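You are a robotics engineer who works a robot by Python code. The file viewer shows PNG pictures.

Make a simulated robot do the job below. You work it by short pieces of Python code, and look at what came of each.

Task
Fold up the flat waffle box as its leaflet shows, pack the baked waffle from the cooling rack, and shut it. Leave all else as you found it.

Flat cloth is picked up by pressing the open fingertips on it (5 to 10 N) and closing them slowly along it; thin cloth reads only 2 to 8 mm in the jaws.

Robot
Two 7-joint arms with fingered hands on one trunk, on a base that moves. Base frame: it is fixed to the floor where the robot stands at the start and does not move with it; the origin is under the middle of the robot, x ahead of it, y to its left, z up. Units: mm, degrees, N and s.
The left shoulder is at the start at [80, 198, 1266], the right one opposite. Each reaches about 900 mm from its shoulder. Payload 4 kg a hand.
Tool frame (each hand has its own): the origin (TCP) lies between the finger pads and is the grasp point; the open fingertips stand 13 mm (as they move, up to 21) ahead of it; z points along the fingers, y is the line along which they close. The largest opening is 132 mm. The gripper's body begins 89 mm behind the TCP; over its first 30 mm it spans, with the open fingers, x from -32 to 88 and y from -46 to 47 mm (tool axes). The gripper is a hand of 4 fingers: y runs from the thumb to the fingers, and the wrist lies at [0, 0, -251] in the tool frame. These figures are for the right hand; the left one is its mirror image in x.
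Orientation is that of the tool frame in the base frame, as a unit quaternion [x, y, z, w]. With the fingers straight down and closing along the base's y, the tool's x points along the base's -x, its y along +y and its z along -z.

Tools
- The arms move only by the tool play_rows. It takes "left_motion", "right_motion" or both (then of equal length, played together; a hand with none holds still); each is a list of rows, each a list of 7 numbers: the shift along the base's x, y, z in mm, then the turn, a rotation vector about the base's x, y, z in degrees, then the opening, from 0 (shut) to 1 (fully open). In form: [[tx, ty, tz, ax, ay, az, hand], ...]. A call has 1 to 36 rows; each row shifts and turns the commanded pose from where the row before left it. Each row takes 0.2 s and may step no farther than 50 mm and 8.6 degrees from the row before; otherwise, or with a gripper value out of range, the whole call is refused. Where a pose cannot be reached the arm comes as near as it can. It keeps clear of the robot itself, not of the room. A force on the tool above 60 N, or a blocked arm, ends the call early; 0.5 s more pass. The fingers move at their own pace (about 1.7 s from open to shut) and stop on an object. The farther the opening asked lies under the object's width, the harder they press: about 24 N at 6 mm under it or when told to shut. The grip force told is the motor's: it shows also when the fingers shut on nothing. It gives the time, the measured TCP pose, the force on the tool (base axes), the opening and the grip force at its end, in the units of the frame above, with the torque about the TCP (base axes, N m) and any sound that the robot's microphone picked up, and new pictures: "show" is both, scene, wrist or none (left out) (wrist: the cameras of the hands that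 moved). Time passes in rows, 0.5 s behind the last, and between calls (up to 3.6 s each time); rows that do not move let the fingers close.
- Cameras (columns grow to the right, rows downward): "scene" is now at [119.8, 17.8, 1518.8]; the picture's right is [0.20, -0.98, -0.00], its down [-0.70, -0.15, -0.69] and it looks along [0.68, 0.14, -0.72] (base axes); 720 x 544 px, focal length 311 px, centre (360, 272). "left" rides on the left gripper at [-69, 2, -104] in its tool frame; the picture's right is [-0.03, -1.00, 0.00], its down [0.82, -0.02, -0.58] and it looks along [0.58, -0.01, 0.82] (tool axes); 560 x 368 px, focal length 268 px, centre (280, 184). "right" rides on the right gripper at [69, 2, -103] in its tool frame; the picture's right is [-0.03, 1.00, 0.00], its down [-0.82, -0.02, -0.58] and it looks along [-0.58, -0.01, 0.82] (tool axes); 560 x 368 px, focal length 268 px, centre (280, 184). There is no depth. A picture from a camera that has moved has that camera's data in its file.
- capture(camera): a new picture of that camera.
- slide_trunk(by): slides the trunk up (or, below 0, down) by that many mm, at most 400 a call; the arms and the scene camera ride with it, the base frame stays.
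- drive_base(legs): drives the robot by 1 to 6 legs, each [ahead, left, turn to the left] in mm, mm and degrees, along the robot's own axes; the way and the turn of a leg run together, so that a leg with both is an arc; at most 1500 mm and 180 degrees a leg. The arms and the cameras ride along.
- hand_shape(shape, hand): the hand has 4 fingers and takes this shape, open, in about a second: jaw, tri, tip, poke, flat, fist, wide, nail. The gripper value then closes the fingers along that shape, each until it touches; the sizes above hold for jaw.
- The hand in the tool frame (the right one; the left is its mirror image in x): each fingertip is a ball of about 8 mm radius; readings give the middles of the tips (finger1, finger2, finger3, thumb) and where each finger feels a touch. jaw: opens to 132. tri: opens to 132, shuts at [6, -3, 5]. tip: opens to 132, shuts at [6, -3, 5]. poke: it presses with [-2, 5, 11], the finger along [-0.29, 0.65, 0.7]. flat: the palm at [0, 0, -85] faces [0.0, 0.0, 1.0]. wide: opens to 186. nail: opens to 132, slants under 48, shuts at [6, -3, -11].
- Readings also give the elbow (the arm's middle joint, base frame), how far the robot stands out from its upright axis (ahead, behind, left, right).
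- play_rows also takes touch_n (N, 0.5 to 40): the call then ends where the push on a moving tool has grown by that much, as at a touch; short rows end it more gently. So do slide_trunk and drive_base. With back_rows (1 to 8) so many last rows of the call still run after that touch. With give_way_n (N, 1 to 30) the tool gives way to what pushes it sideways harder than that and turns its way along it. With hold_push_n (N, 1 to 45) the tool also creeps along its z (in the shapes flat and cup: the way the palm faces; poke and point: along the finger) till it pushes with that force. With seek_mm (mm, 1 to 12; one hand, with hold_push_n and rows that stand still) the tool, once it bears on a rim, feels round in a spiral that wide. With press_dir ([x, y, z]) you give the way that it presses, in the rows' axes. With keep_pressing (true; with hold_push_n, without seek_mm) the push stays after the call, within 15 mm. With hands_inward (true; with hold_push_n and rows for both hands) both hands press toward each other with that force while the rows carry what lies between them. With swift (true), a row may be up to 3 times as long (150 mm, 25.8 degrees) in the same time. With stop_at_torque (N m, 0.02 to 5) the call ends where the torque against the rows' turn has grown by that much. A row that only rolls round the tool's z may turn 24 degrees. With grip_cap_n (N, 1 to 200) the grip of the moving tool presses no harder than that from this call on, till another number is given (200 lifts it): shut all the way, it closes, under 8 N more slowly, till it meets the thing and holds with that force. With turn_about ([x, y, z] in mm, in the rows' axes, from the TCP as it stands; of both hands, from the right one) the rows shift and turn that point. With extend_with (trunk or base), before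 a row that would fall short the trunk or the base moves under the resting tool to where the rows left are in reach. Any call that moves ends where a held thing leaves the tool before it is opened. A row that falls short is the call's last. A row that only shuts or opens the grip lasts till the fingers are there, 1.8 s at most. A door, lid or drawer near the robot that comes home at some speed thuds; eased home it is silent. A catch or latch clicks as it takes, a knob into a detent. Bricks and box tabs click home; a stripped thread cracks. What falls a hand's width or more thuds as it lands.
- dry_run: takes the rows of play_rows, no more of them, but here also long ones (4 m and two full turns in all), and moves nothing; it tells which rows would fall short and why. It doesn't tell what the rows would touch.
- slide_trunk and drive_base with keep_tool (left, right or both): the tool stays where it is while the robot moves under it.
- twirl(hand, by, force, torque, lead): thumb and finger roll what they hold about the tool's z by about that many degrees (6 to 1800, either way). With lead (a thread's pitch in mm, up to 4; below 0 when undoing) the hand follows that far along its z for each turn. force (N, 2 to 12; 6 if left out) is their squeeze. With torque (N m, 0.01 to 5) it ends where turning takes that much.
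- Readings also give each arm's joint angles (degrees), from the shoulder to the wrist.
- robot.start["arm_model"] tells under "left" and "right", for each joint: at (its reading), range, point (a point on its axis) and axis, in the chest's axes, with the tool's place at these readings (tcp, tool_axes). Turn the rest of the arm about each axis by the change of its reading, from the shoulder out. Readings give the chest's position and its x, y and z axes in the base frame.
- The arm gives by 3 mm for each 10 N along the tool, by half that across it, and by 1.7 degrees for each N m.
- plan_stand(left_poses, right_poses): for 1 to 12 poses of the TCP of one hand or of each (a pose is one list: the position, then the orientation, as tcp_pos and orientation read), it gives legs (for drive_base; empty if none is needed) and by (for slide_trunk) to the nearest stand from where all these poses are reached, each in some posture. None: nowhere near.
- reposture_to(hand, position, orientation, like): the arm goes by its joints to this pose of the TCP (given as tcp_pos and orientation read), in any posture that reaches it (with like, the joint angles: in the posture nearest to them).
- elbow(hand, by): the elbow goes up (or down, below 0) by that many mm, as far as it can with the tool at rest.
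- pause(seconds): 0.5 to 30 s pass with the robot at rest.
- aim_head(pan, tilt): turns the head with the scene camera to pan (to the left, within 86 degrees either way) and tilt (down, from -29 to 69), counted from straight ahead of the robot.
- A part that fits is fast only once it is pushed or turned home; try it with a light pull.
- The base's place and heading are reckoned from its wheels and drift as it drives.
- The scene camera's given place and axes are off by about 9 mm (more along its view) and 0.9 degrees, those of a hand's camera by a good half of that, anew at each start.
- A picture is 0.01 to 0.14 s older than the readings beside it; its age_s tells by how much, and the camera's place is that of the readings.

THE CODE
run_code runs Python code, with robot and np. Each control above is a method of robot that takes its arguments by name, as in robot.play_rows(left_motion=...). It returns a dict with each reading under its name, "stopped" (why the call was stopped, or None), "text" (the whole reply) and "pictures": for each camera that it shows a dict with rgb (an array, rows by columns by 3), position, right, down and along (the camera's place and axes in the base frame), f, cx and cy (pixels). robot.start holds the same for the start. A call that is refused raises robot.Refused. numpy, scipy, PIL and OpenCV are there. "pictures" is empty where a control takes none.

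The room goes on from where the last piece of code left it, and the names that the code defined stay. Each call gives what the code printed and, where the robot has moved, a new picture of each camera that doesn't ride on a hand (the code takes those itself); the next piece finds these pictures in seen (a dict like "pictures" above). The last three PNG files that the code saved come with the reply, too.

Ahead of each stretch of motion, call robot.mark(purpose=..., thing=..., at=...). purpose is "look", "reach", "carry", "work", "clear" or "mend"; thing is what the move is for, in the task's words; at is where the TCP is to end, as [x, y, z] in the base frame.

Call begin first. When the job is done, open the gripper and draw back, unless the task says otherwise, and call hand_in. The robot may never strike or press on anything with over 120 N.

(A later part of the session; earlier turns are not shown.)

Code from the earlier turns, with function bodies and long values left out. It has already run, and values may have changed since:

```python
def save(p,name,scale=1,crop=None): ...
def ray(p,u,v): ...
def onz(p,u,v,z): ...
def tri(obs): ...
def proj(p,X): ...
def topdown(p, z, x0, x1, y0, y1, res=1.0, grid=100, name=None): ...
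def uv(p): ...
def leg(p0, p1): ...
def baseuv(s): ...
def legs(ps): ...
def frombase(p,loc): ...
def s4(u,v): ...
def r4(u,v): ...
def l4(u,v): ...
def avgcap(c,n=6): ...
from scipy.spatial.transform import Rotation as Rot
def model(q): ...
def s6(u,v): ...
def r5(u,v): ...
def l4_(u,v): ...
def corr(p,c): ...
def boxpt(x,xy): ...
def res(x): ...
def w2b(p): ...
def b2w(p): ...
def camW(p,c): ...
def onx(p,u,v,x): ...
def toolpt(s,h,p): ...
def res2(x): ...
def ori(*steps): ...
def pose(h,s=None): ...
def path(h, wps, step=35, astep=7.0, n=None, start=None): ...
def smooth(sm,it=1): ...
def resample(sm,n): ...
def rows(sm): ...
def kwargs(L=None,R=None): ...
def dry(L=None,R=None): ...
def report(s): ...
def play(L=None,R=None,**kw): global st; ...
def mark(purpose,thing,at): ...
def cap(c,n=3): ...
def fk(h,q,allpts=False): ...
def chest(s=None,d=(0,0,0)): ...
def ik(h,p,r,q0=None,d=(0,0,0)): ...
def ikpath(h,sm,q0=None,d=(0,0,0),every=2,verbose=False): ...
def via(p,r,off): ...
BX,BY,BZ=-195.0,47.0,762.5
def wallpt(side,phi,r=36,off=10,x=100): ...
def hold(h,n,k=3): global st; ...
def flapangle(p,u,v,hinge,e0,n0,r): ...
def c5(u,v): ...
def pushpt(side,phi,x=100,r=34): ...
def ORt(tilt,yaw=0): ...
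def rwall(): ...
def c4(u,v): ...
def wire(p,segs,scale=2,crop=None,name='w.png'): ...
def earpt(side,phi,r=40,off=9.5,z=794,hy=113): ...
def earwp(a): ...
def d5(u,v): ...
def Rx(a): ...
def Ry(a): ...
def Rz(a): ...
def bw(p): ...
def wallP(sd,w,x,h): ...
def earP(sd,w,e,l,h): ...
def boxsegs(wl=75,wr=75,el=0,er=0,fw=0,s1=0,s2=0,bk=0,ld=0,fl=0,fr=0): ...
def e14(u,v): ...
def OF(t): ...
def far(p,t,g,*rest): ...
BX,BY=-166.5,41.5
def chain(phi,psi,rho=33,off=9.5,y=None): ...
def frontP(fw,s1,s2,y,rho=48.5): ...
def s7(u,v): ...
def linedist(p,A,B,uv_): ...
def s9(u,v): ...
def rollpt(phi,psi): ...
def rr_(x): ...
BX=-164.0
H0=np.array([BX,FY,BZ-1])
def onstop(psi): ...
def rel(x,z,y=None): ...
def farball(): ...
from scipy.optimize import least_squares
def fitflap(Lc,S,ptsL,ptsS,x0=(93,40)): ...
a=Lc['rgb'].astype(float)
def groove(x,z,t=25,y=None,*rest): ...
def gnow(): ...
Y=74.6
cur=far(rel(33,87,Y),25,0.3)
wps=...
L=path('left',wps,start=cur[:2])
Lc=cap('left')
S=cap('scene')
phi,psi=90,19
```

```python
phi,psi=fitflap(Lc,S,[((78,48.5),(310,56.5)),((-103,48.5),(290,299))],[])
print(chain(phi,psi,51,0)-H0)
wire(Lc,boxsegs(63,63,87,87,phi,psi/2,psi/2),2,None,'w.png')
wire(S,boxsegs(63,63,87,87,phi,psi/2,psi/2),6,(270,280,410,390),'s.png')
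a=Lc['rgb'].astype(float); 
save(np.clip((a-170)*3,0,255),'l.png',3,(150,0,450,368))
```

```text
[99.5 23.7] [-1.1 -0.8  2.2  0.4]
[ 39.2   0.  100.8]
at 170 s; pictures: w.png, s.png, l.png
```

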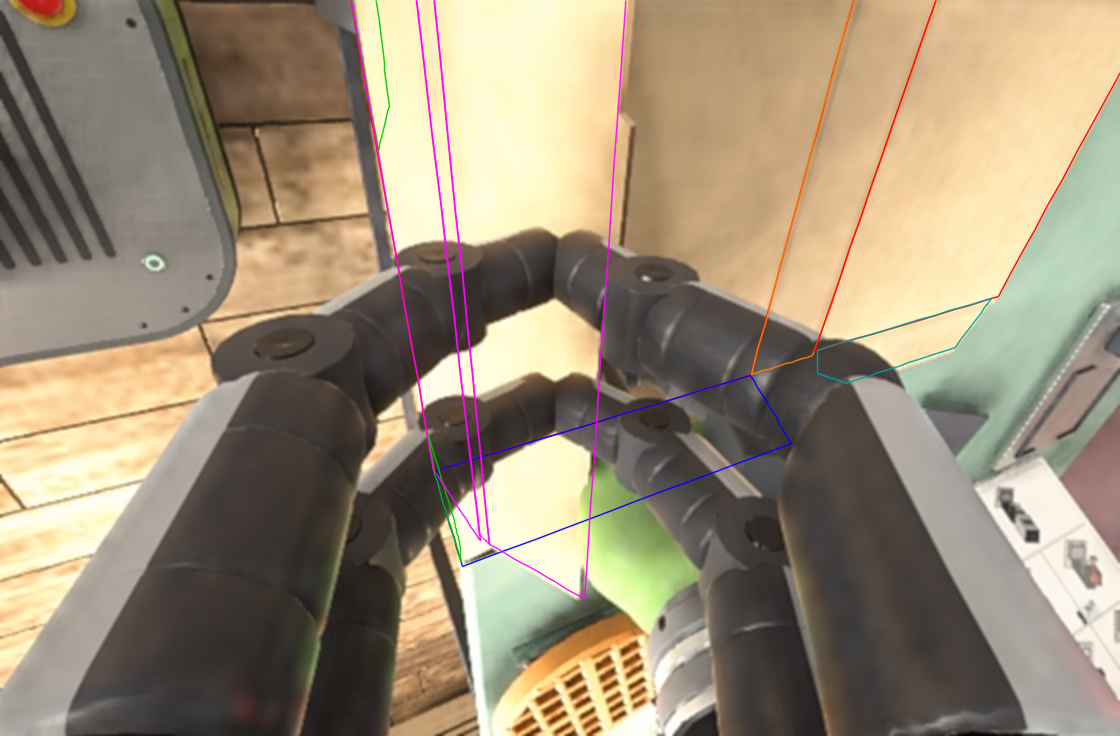

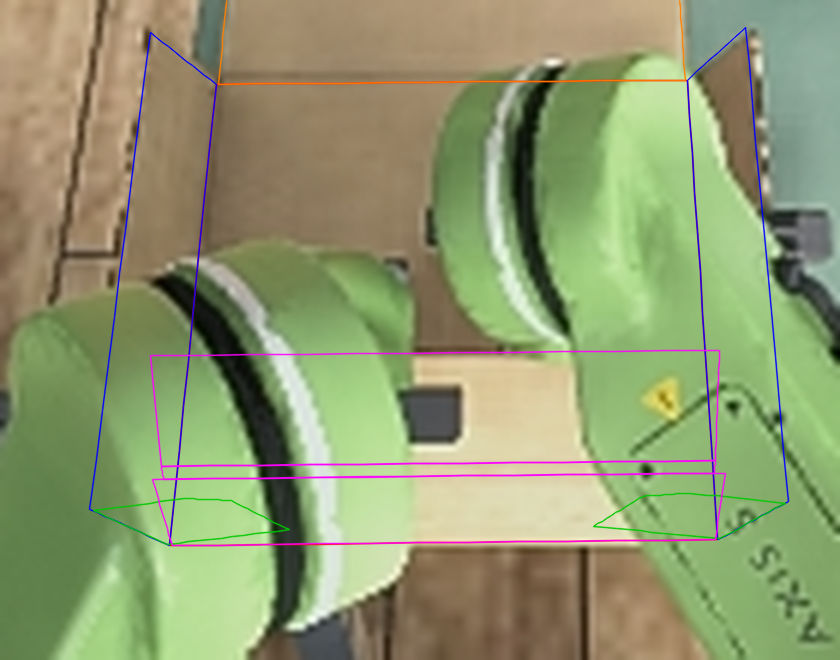

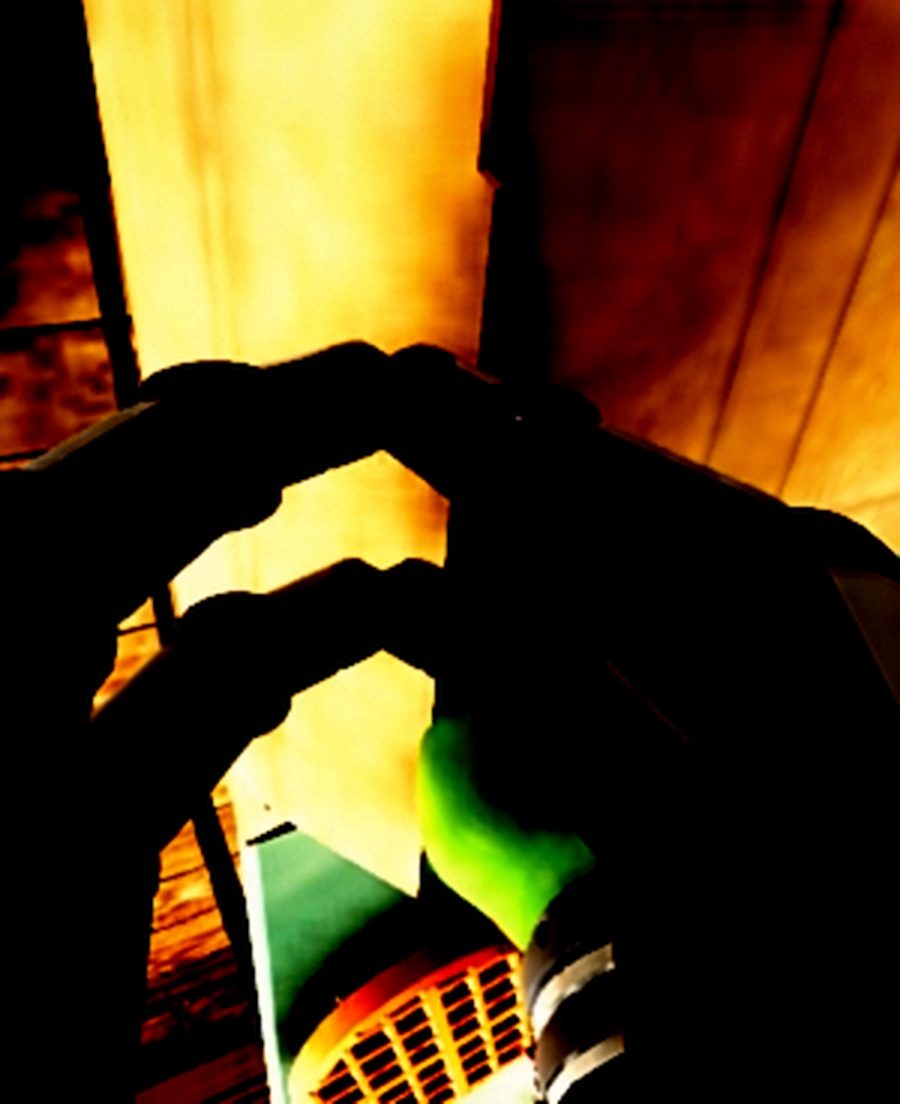

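```python
def edge_from(p,uv,y,rad):
    # point with box-y = y on the plane through the image line, radius rad from the front crease
    best=None
    for a in np.arange(0,90,0.05):
        x,z=rad*np.sin(np.radians(a)),rad*np.cos(np.radians(a))
        d=abs(linedist(p,bw([x,y-20,z]),bw([x,y+20,z]),uv))
        if best is None or d<best[0]: best=(d,x,z)
    return np.round(best,1)
print(edge_from(Lc,(313,110),55,108.4),edge_from(Lc,(317,62),75,108.4))
Y=81.5
wps=[groove(28,108.5,25,None,8),groove(36,106.5,25,None,5)]
L=path('left',wps)
mark('reach','edge of the inner wall',L[-1][0])
play(L,None)
print(farball(),gnow())
Lc=cap('left')
wire(Lc,boxsegs(63,63,87,87,phi,psi/2,psi/2),3,(150,0,450,368),'w.png')
```

```text
[  0.   41.2 100.3] [  0.   41.1 100.3]
t 171.4 stopped: None
left [-131.6   82.7  877.3] z [0.43, -0.01, -0.9] F [-0.3  0.1 -0.5] T [0.01, 0.01, 0.01] w 0.0 gf 23.3 j [-30.9, -31.5, 33.6, 124.6, 118.8, 131.6, -22.2]
right [-46.3 -10.2 775.7] z [0.38, 0.0, -0.93] F [ 0.4 -2.7 23.3] T [-0.08, 0.97, 0.03] w 0.0 gf 24.0 j [-33.3, -27.3, 57.9, 70.1, 138.2, 98.2, 2.4]
  > right_still pressing with: 22
  > left joints allow a turn about the tool's z of: [110.0, -150.0]
[[ 29.4  58.9 108.6]
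 [ 30.2  22.6 109.1]
 [ 37.9  22.7 113.8]
 [ 38.2  59.  113.1]] [ 36.9  41.2 106.3]
at 171 s; pictures: scene, w.png
```

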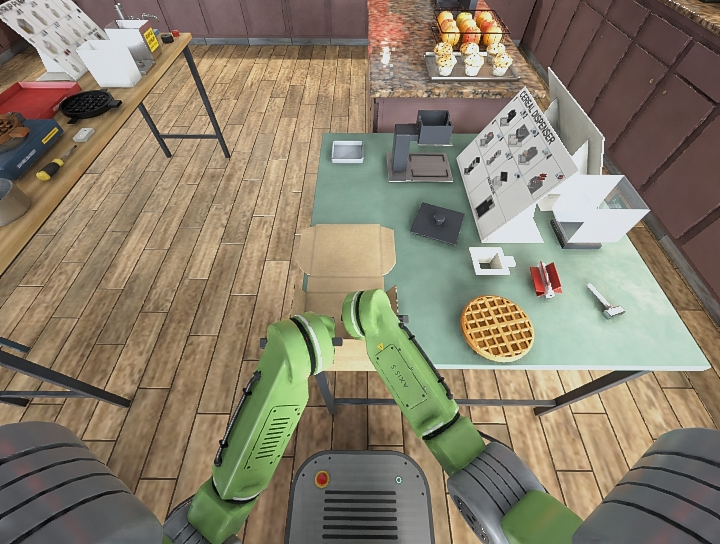

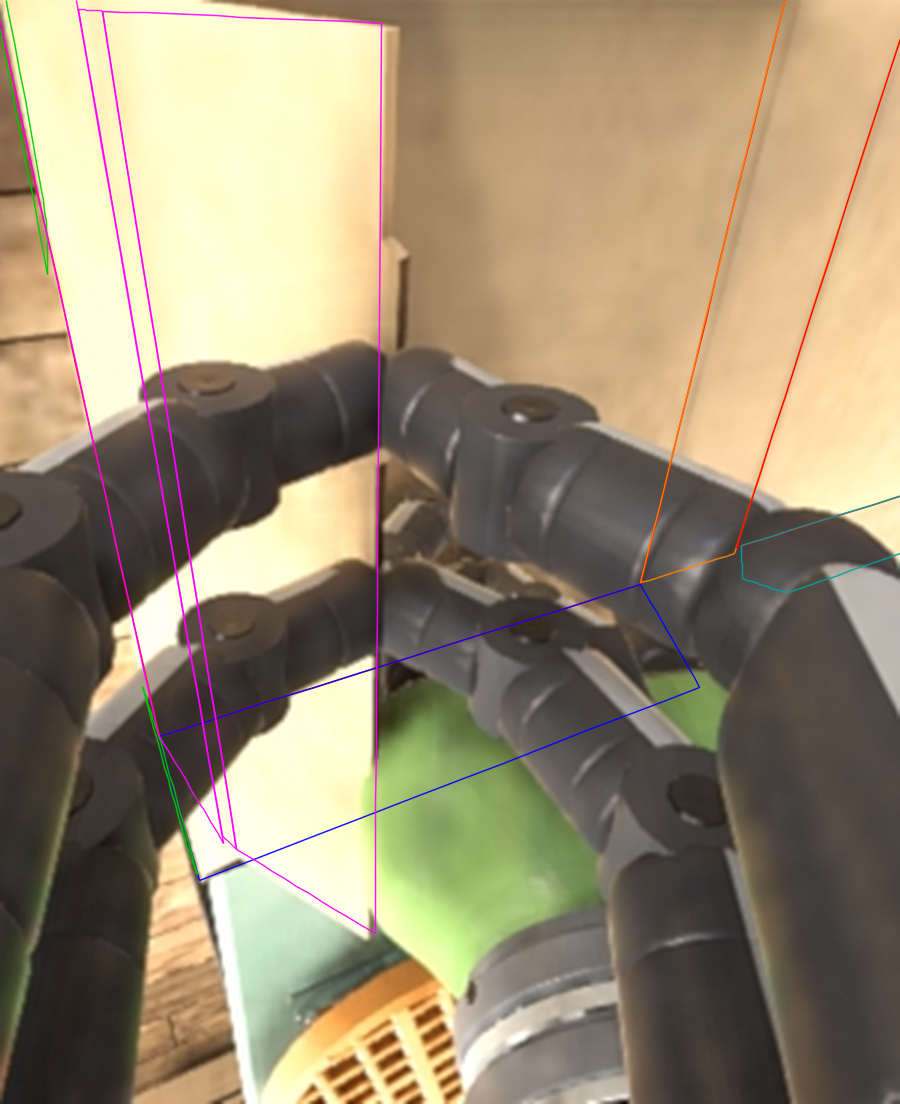

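```python
wps=[groove(40.3,100.5,25,None,4),groove(41.8,93,25,None,2.5),groove(42.5,85,25,None,2.7)]
L=path('left',wps)
mark('work','inner wall of the waffle box',L[-1][0])
play(L,None)
print(farball(),gnow())
Lc=cap('left');S=cap('scene')
phi,psi=87,56
wire(Lc,boxsegs(63,63,87,87,phi,psi/2,psi/2),3,(150,0,450,368),'w.png')
wire(S,boxsegs(63,63,87,87,phi,psi/2,psi/2),6,(270,280,410,390),'s.png')
```

```text
t 173.4 stopped: None
left [-131.9   80.1  869.5] z [0.43, 0.0, -0.9] F [-15.2   4.9  31.2] T [0.22, 0.09, -0.02] w 0.0 gf 5.1 j [-31.6, -30.4, 31.4, 123.9, 119.7, 129.0, -19.4]
right [-46.3 -10.2 775.3] z [0.37, 0.0, -0.93] F [ 7.7 -4.2 20.8] T [-0.05, 1.22, 0.06] w 0.0 gf 24.2 j [-33.0, -26.4, 57.6, 69.2, 138.6, 98.2, 2.1]
  > left_touch: [[-15.8, 1.7, 11.2], [19.9, 1.6, 10.0], -, [-18.6, -1.8, 8.2]]
  > right_still pressing with: 22
  > left joints allow a turn about the tool's z of: [120.0, -150.0]
[[ 29.1  55.9 102.5]
 [ 27.9  20.6 101.7]
 [ 40.   20.8 104.5]
 [ 40.1  57.1 105.8]] [36.6 38.6 98.5]
at 173 s; pictures: scene, w.png, s.png
```

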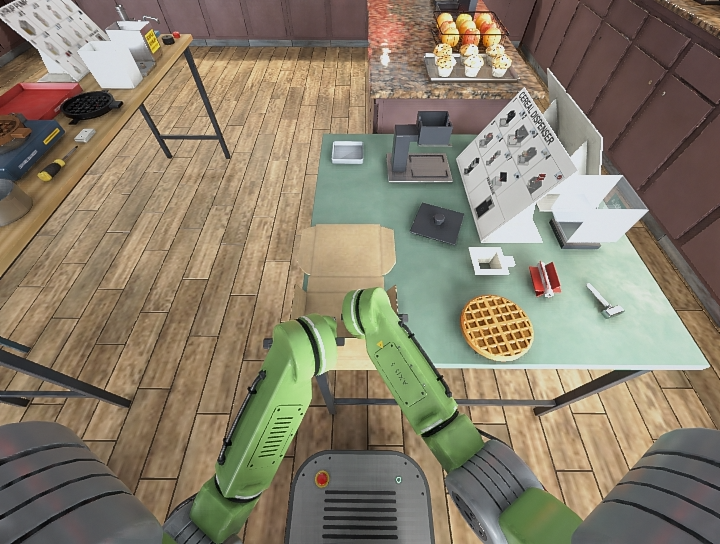

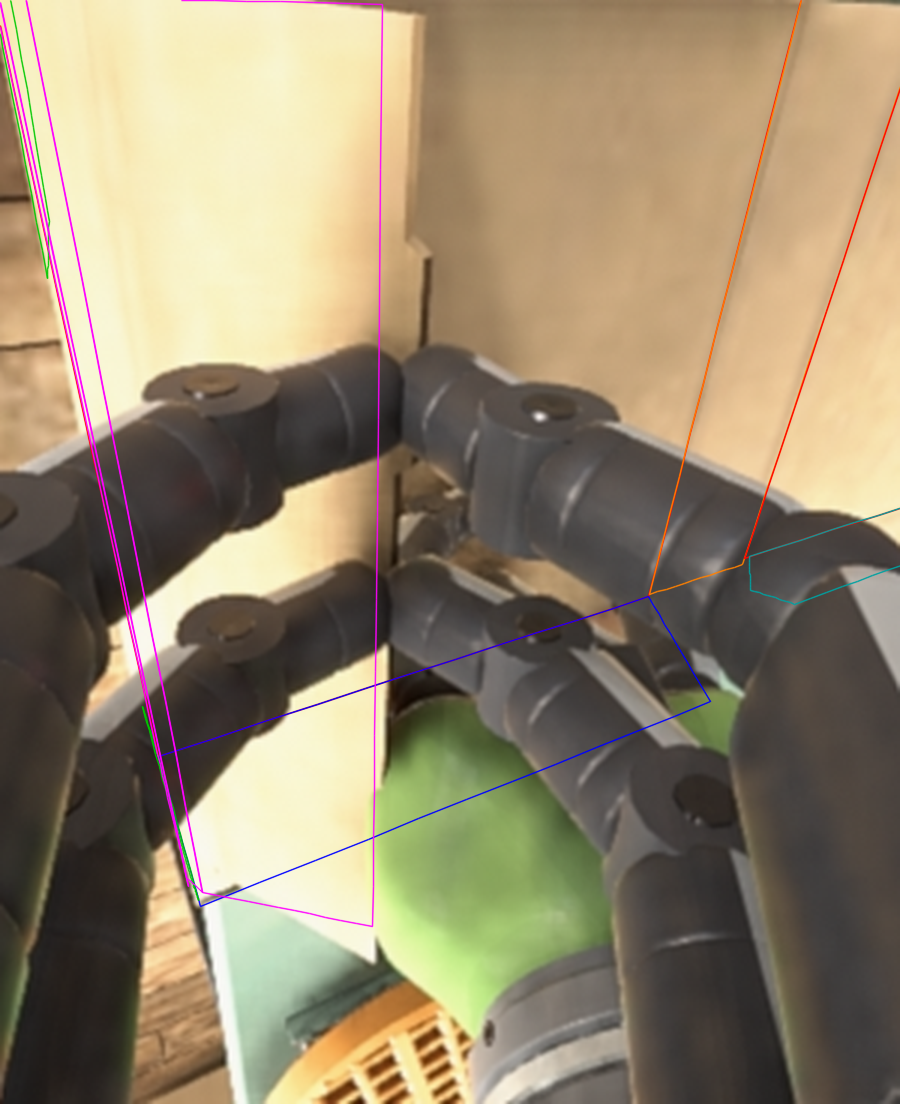

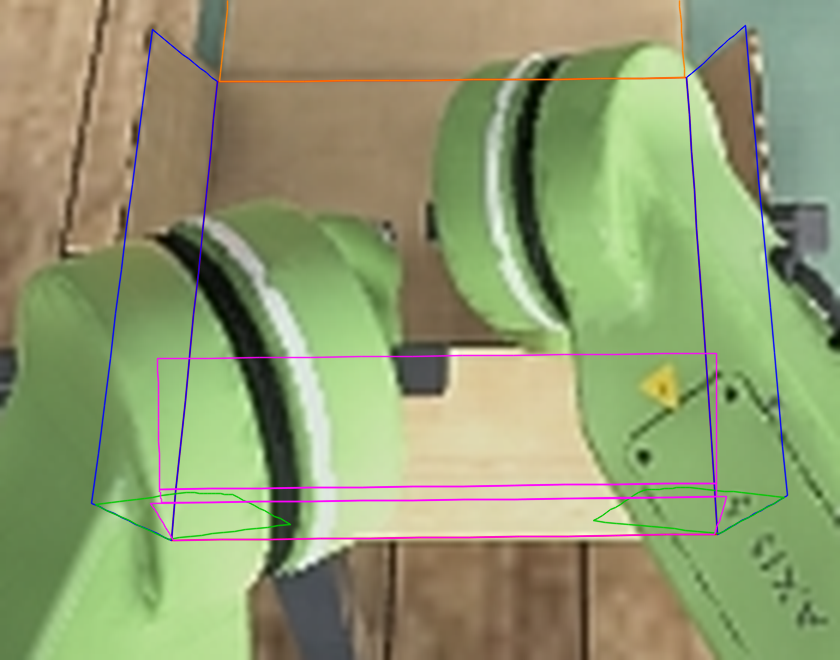

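```python
cur=groove(42.5,85,25,81.5)
L=path('left',[groove(35,104,25,81.5,6),groove(24,107,25,96.5,10)],start=cur[:2])
mark('mend','inner wall of the waffle box',L[-1][0])
play(L,None)
print(gnow())
Lc=cap('left')
wire(Lc,boxsegs(63,63,87,87,99.5,12,12),2,None,'w.png')
p,r=pose('right')
piv=p+r.apply([0,4.7,4])
def tiltR(d,p=p,r=r,piv=piv):
    Q=Rot.from_euler('y',-d,degrees=True)
    return (piv+Q.apply(p-piv)+[-8*np.radians(d),0,0],Q*r,0.0)
R=path('right',[tiltR(d) for d in (2.5,5,7.5,10,12.5,15,17,19)])
dry(None,R)
```

```text
t 175.1 stopped: None
left [-145.7   96.3  878.7] z [0.42, 0.01, -0.91] F [-0.3  0.   0.5] T [-0.03, -0.03, -0.01] w 0.0 gf 11.0 j [-30.0, -34.5, 33.4, 127.4, 118.8, 131.4, -22.7]
right [-46.5 -10.1 775.6] z [0.38, 0.0, -0.92] F [ 1.1 -1.5 23.2] T [-0.03, 0.84, -0.01] w 0.0 gf 23.8 j [-33.4, -27.4, 57.9, 70.2, 138.2, 98.0, 2.6]
  > right_still pressing with: 22
  > left joints allow a turn about the tool's z of: [120.0, -170.0]
[ 22.8  54.9 107.7]
every row is in reach
right fingertips at the last pose, as now bent (base frame): [[680.0, -58.0, 758.0], [645.0, -49.0, 758.0], [647.0, -41.0, 763.0], [681.0, -51.0, 763.0]]
at 176 s; pictures: scene, w.png
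```

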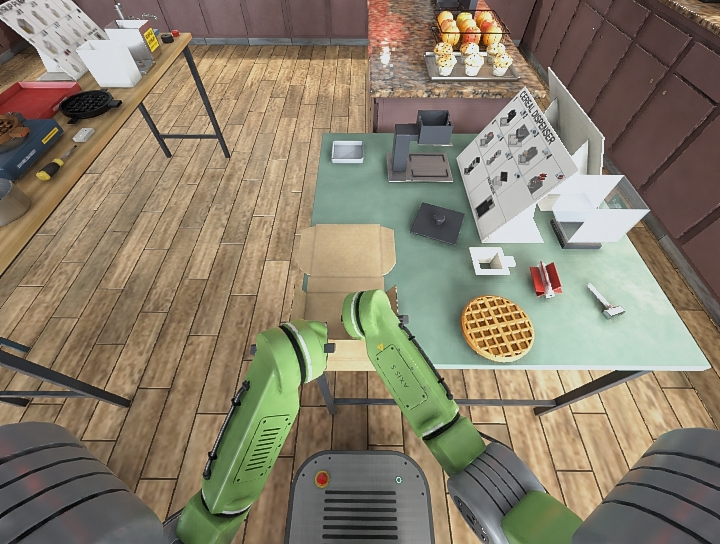

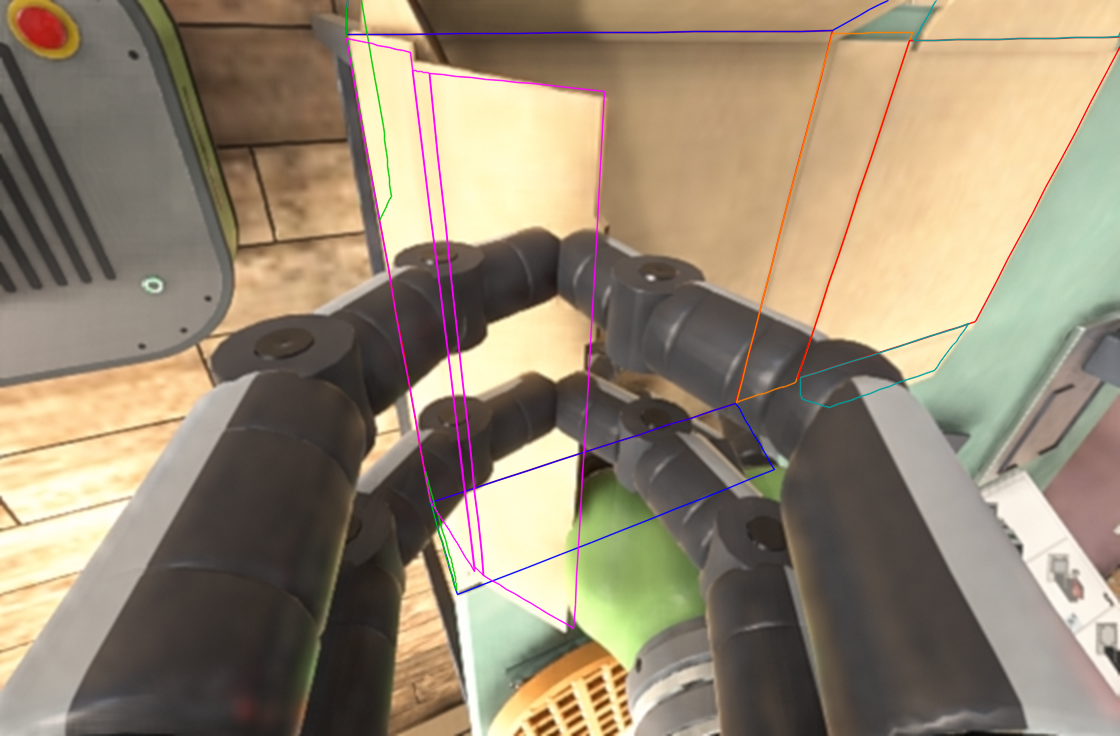

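```python
R=path('right',[tiltR(d) for d in (1.5,3,4.5,6,8,10)])
mark('work','inner wall of the waffle box',R[-1][0])
play(None,R,hold_push_n=32,press_dir=[0,0,-1],keep_pressing=True)
Lc=cap('left');S=cap('scene')
phi,psi=80,55
wire(Lc,boxsegs(63,63,87,87,phi,psi/2,psi/2),2,None,'w.png')
wire(S,boxsegs(63,63,87,87,phi,psi/2,psi/2),6,(270,280,410,390),'s.png')
```

```text
t 177.8 stopped: None
left [-146.2   95.6  878.9] z [0.43, 0.01, -0.9] F [ 0.4 -0.8 -0.5] T [-0.02, -0.03, 0.0] w 0.0 gf 24.0 j [-30.2, -34.6, 33.4, 127.5, 118.7, 131.5, -22.6]
right [-49.6  -9.4 774.5] z [0.54, 0.0, -0.84] F [-2.3 -4.2 30.2] T [-0.21, 0.97, -0.06] w 0.0 gf 24.2 j [-37.7, -32.6, 53.5, 77.4, 135.3, 85.5, 14.0]
  > right_still pressing with: 32
  > right_touch: [[18.2, 24.4, -2.5], [-17.6, 25.3, -2.5], -, -]
  > right joints allow a turn about the tool's z of: [160.0, -200.0]
at 178 s; pictures: scene, w.png, s.png
```

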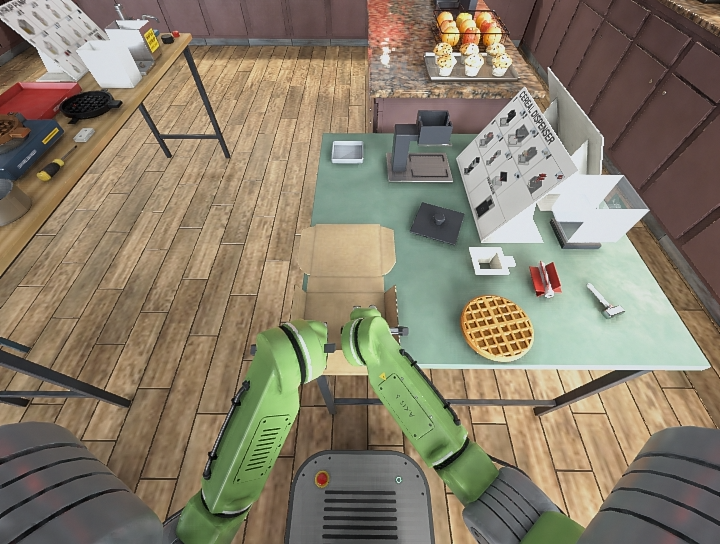

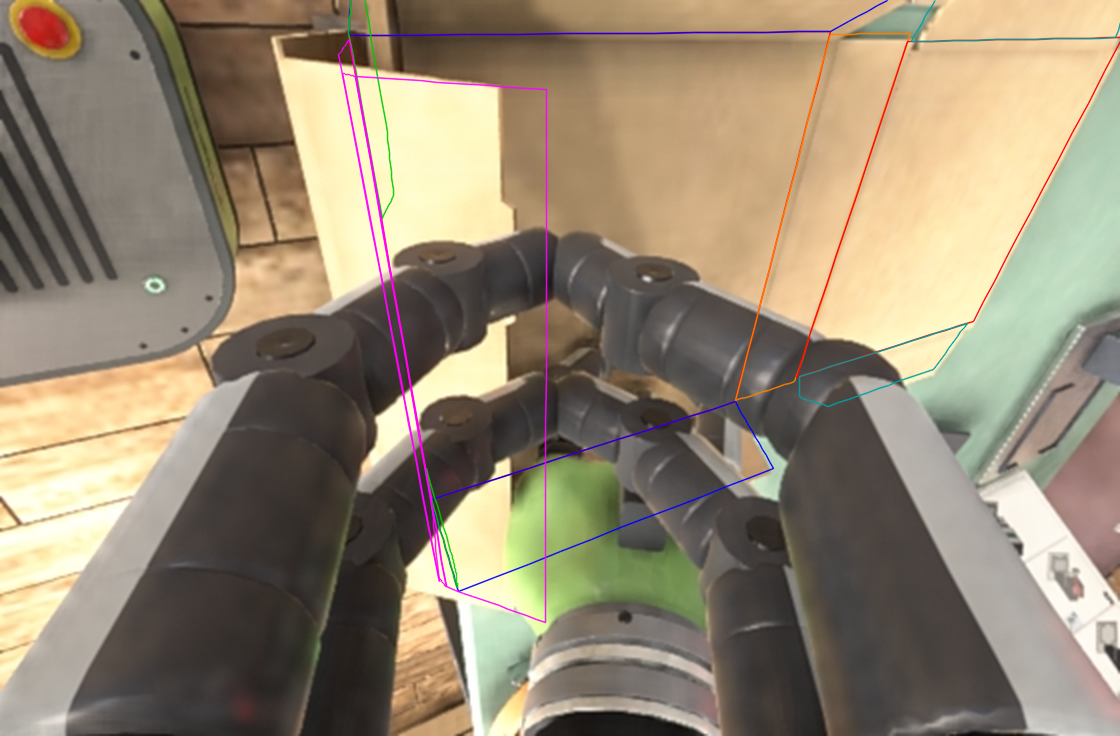

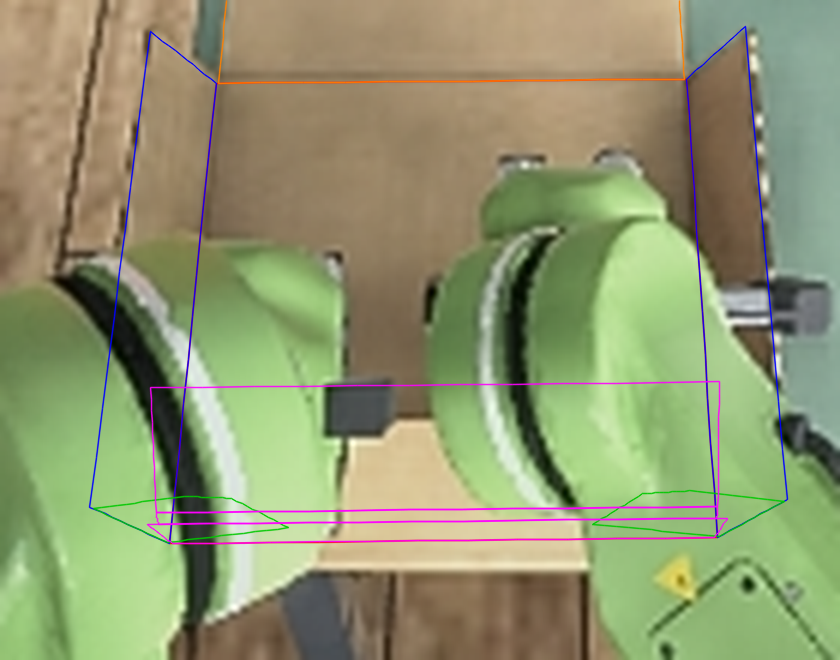

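```python
def fit3(Lc,pts,x0=(70,35,35)):
    def res(v):
        phi,s1,s2=v; r=[]
        for (kind,y,rho),uv in pts:
            if kind=='top': P_=bw(Ry(phi)@np.array([-52.4,0,0])+[0,y,0])
            else: P_=frontP(phi,s1,s2,y,rho)
            r+=list(proj(Lc,P_)-np.array(uv))
        r.append(0.1*(s1-s2))
        return r
    o=least_squares(res,x0); print(o.x,np.round(o.fun,1)); return o.x
phi,s1,s2=fit3(Lc,[(('top',107,0),(136.5,18.5)),(('in',103,48.5),(249.5,43)),(('in',78,48.5),(251.5,101.5))])
print(chain(phi,s1+s2,51,0)-H0)
wire(Lc,boxsegs(63,63,87,87,phi,s1,s2),2,None,'w.png')
save(Lc,'l.png',5,(120,0,290,120))
p,r=pose('right'); print(r.inv().apply(frontP(phi,s1,s2,-50,51)-p))
```

```text
[64.7 47.9 31.5] [ 2.4  8.5 -1.5 -0.5 -0.9 -2.5  1.6]
[20.7  0.  84. ]
[  -1.6   39.  -109.5]
at 178 s; pictures: w.png, l.png
```

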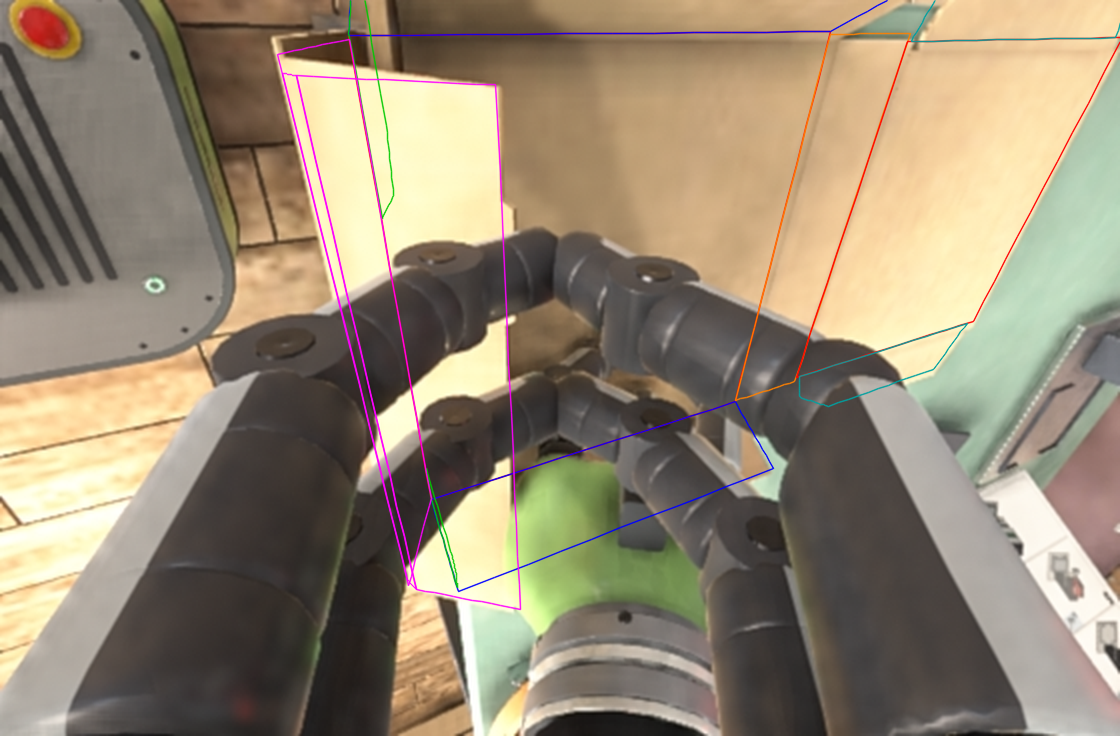

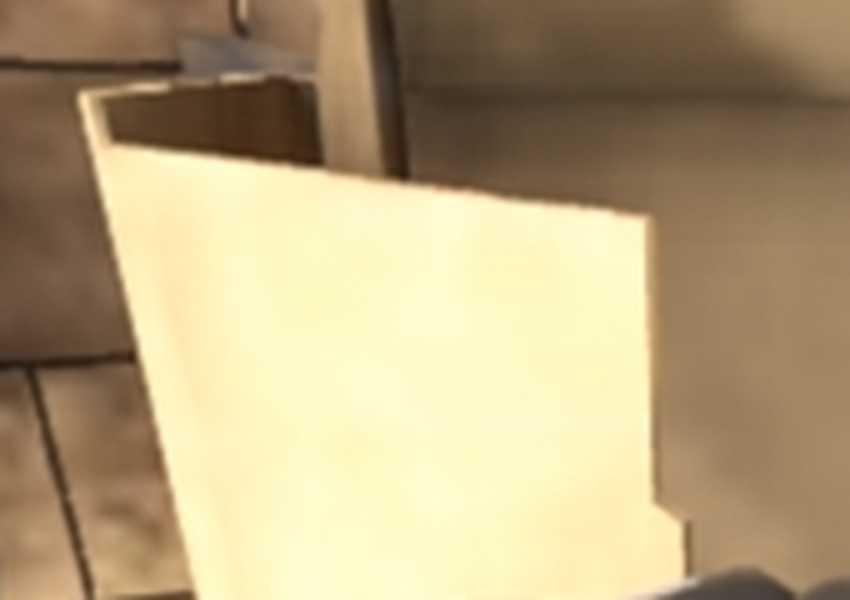

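```python
Y=96.5
def fb(phi,psi,rho,t,g,off=9,*rest): return far(chain(phi,psi,rho,off,Y),t,g,*rest)
wps=[fb(64,78,44,25,0.45,20,12,4),fb(64,78,44,25,0.45,10,5),fb(64.5,88,44,24,0.45,6,3),fb(66,98,43.5,22,0.45,4,3)]
L=path('left',wps)
dry(L,None)
mark('work','inner wall of the waffle box',L[-1][0])
play(L,None); Lend=L[-1]
print(farball())
Lc=cap('left');S=cap('scene')
phi,psi=66,98
wire(Lc,boxsegs(63,63,87,87,phi,psi/2,psi/2),2,None,'w.png')
wire(S,boxsegs(63,63,87,87,phi,psi/2,psi/2),6,(270,280,410,390),'s.png')
```

```text
every row is in reach
left fingertips at the last pose, as now bent (base frame): [[508.0, -145.0, 815.0], [543.0, -154.0, 816.0], [545.0, -145.0, 819.0], [511.0, -136.0, 819.0]]
t 181.7 stopped: None
left [-180.3   95.9  827.4] z [0.39, -0.01, -0.92] F [-4.7  1.9  9.1] T [-0.15, -0.39, 0.03] w 59.7 gf 0.0 j [-32.9, -36.6, 22.7, 130.2, 127.3, 119.5, -10.4]
right [-49.5  -9.3 774.4] z [0.54, 0.0, -0.84] F [-1.3 -4.8 30.2] T [-0.28, 0.98, 0.0] w 0.0 gf 23.9 j [-37.6, -32.3, 53.5, 77.1, 135.4, 85.5, 13.7]
  > left_touch: [-, -, [16.6, -38.7, 13.4], -]
  > right_still pressing with: 32
  > right_touch: [[18.9, 25.3, -2.9], [-18.2, 25.2, -2.9], -, -]
  > left joints allow a turn about the tool's z of: [130.0, -160.0]
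[[-49.   72.6  47. ]
 [-48.1  36.2  46.4]
 [ 19.9  36.   76.5]
 [ 20.7  71.6  75.1]]
at 182 s; pictures: scene, w.png, s.png
```

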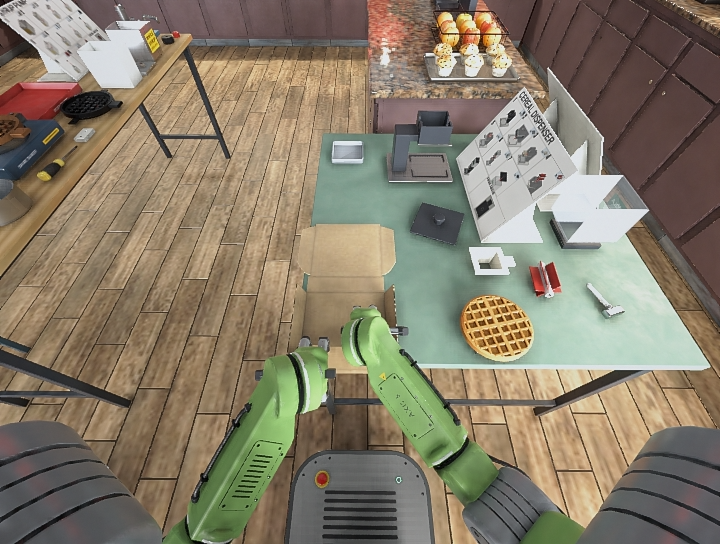

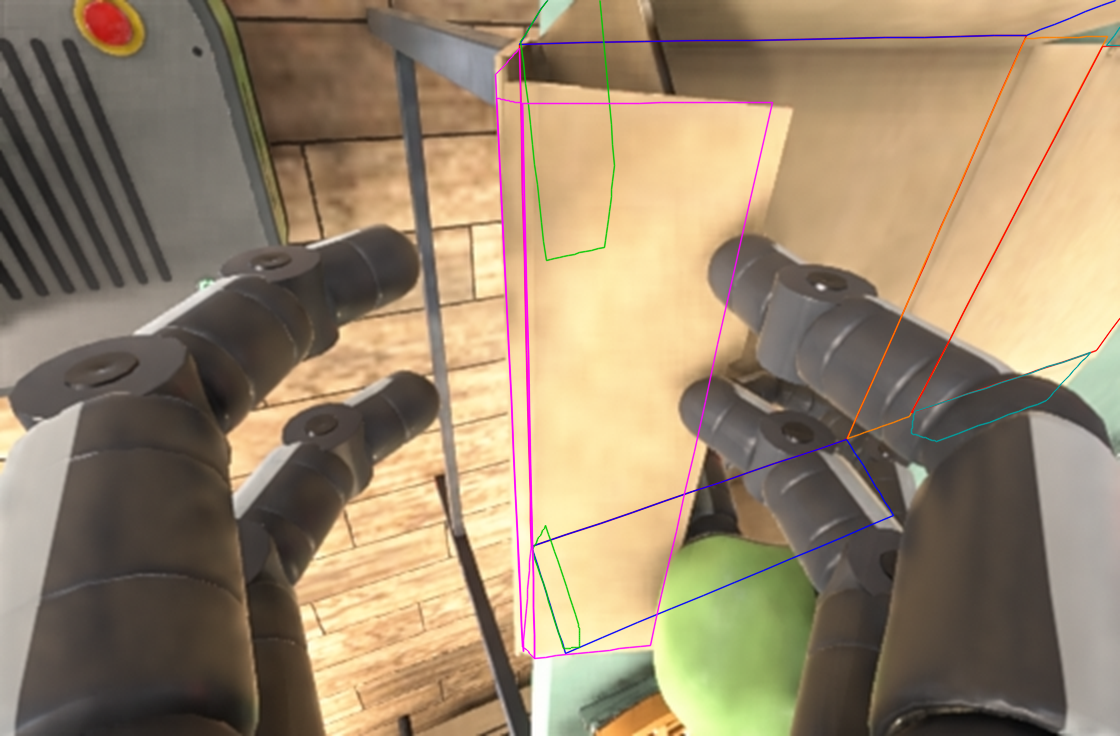

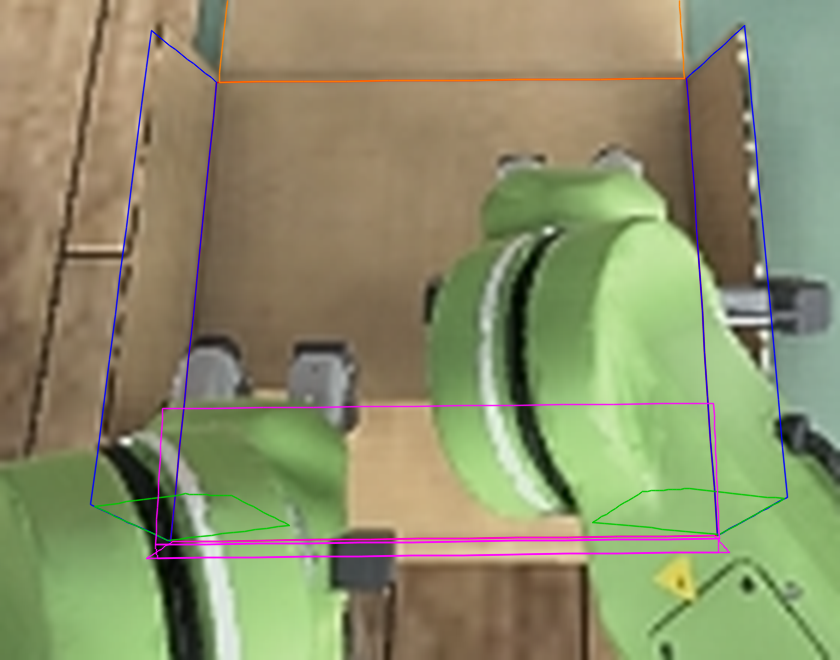

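```python
wps=[fb(68,108,43,20,0.45,4.5,3),fb(72,118,42,18,0.45,4.5,3)]
L=path('left',wps,start=Lend[:2])
mark('work','inner wall of the waffle box',L[-1][0])
play(L,None); Lend=L[-1]
print(farball())
Lc=cap('left');S=cap('scene');Rc=cap('right')
phi,psi=72,116
wire(Lc,boxsegs(85,85,95,95,phi,psi/2,psi/2),2,None,'w.png')
wire(S,boxsegs(85,85,95,95,phi,psi/2,psi/2),6,(270,280,410,390),'s.png')
save(Rc,'r.png',2)
```

```text
t 183.5 stopped: None
left [-170.9   96.8  817.7] z [0.34, -0.02, -0.94] F [-7.9  0.8 21.4] T [-0.32, -0.84, -0.12] w 59.3 gf 0.1 j [-28.9, -34.1, 23.7, 126.6, 129.1, 122.0, -15.2]
right [-46.8  -6.7 774.6] z [0.54, 0.01, -0.84] F [ 5.8 -2.9 32.3] T [-0.15, 1.32, 0.26] w 0.0 gf 23.6 j [-37.1, -31.8, 53.4, 76.7, 136.3, 85.1, 12.9]
  > left_touch: [-, -, [15.3, -37.5, 14.1], -]
  > right_still pressing with: 32
  > right_touch: [[20.2, 40.6, -75.7], [-17.9, 25.6, -2.6], -, -]
  > left joints allow a turn about the tool's z of: [140.0, -170.0]
[[-40.5  73.4  38.8]
 [-39.7  37.   38.5]
 [ 29.2  36.9  65.1]
 [ 30.5  72.5  63.3]]
at 184 s; pictures: scene, w.png, s.png, r.png
```

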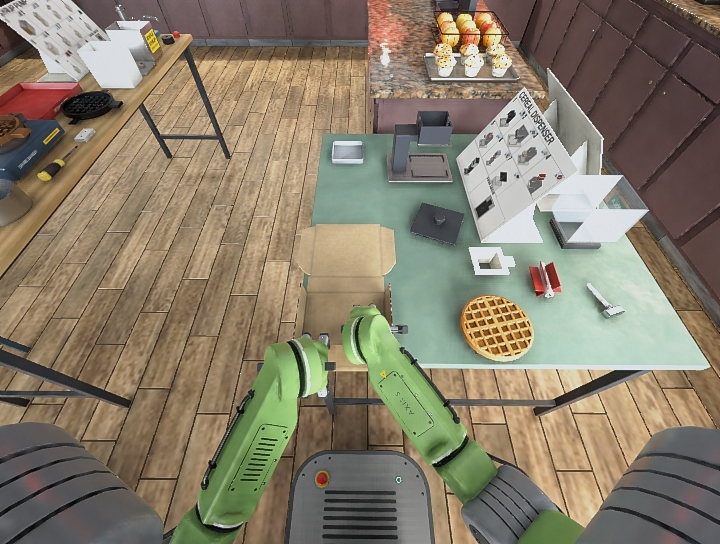

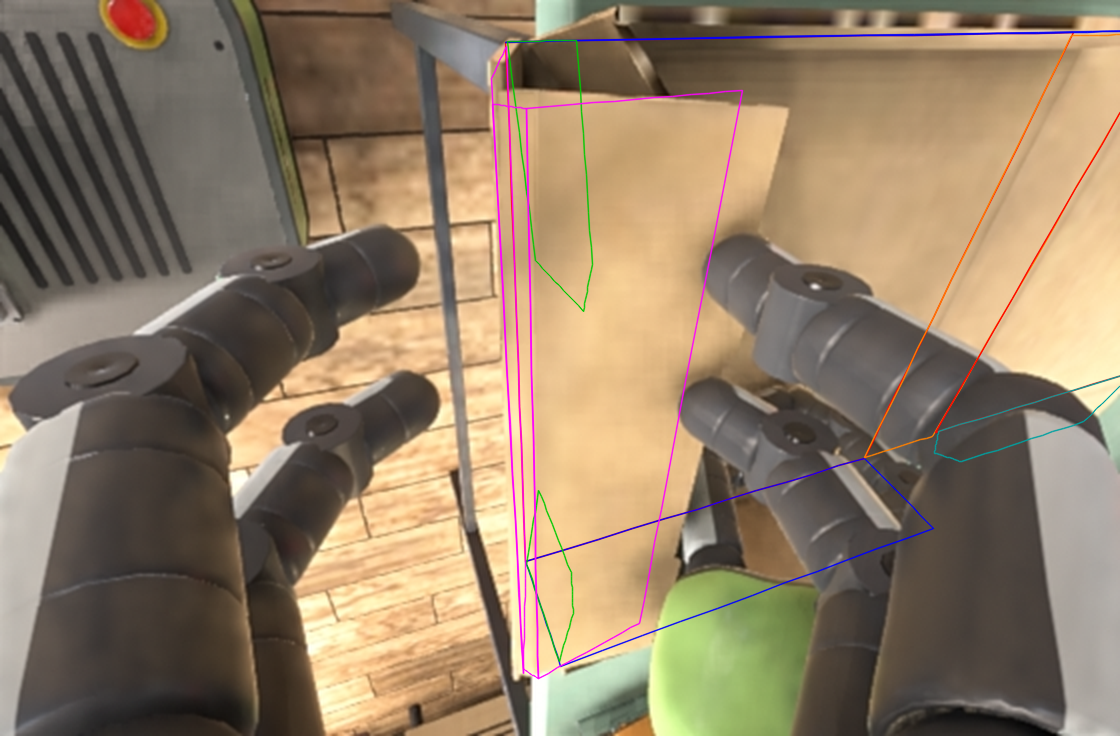

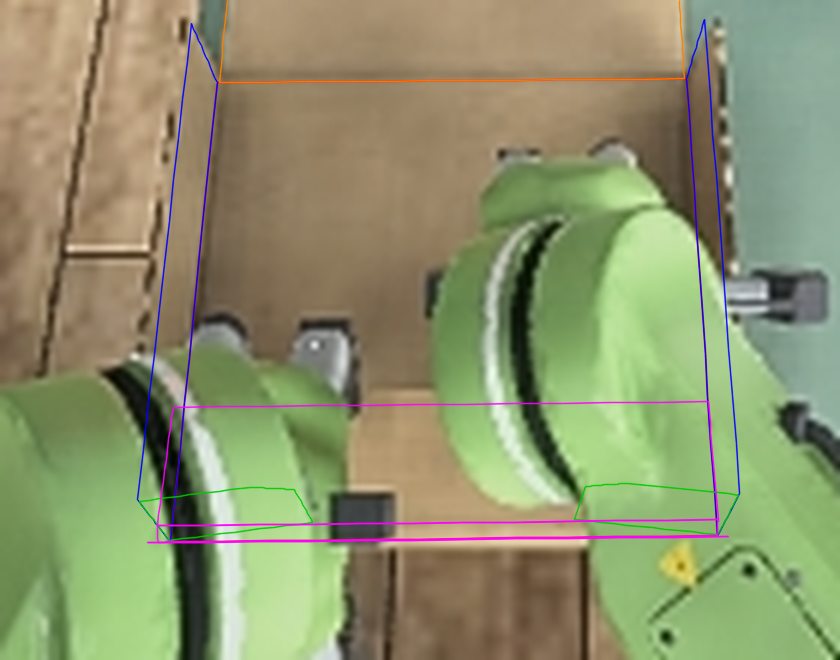

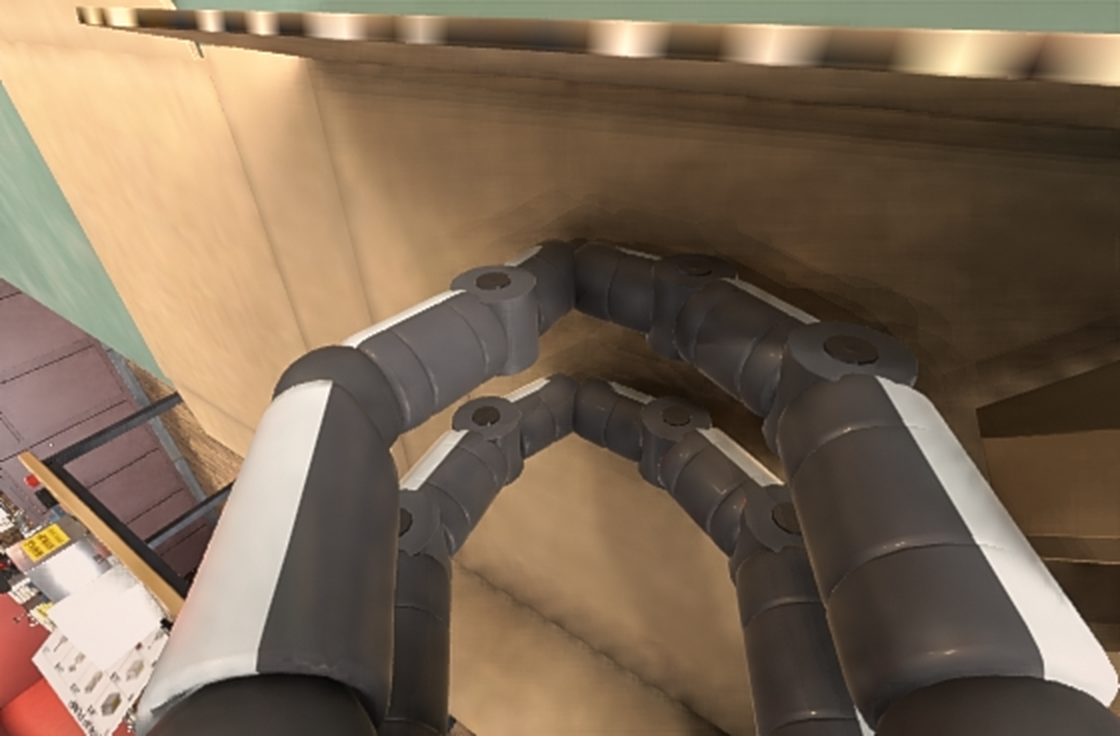

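```python
p,r=pose('right'); piv=p+r.apply([0,4.7,4])
R=path('right',[tiltR(-d,p,r,piv) for d in (2.5,5,7.5,10,12.5,14.5,16,16,16,16)])
print(Lend[0]+Lend[1].apply([0,-37.7,5])-np.array([BX,BY,BZ-1]))
pts=[(31.2,52.5),(31.5,53),(32.5,53),(34.5,52.3),(37,51),(39.5,49.5),(42,48),(44,46.5),(45.5,45),(46,44)]
L=path('left',[far(rel(x,z,Y),18-0.3*i,0.45) for i,(x,z) in enumerate(pts)],start=Lend[:2])
dry(L,R)
mark('work','front wall of the waffle box',L[-1][0])
play(L,R); Lend=L[-1]
print(farball())
Lc=cap('left');S=cap('scene');Rc=cap('right')
phi,psi=88,110
wire(Lc,boxsegs(88,88,115,115,phi,psi/2,psi/2),2,None,'w.png')
wire(S,boxsegs(88,88,115,115,phi,psi/2,psi/2),6,(270,280,410,390),'s.png')
save(Rc,'r.png',2)
```

```text
[30.5 55.  52.3]
every row is in reach
left fingertips at the last pose, as now bent (base frame): [[506.0, -152.0, 786.0], [541.0, -162.0, 786.0], [560.0, -92.0, 805.0], [525.0, -82.0, 805.0]]
right fingertips at the last pose, as now bent (base frame): [[681.0, -52.0, 752.0], [647.0, -43.0, 752.0], [649.0, -34.0, 752.0], [684.0, -43.0, 752.0]]
t 186.1 stopped: None
left [-156.1   96.5  813.8] z [0.3, -0.0, -0.95] F [-7.4  0.7 24.7] T [-0.14, -0.88, 0.01] w 55.9 gf 1.1 j [-26.3, -30.6, 25.6, 121.8, 128.0, 125.9, -19.9]
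right [-45.   -6.4 772.7] z [0.32, 0.01, -0.95] F [-1.5  0.2 28.9] T [0.08, -0.23, 0.01] w 0.0 gf 24.0 j [-31.7, -23.7, 57.8, 66.5, 139.4, 101.7, -0.9]
  > left_touch: [-, -, [17.6, -34.4, 11.3], [-20.6, -37.2, 12.1]]
  > left joints allow a turn about the tool's z of: [160.0, -190.0]
  > right joints allow a turn about the tool's z of: [180.0, -180.0]
[[-25.3  72.9  36.8]
 [-24.7  36.7  36.5]
 [ 40.6  37.   60.4]
 [ 41.4  73.3  58.4]]
at 186 s; pictures: scene, w.png, s.png, r.png
```

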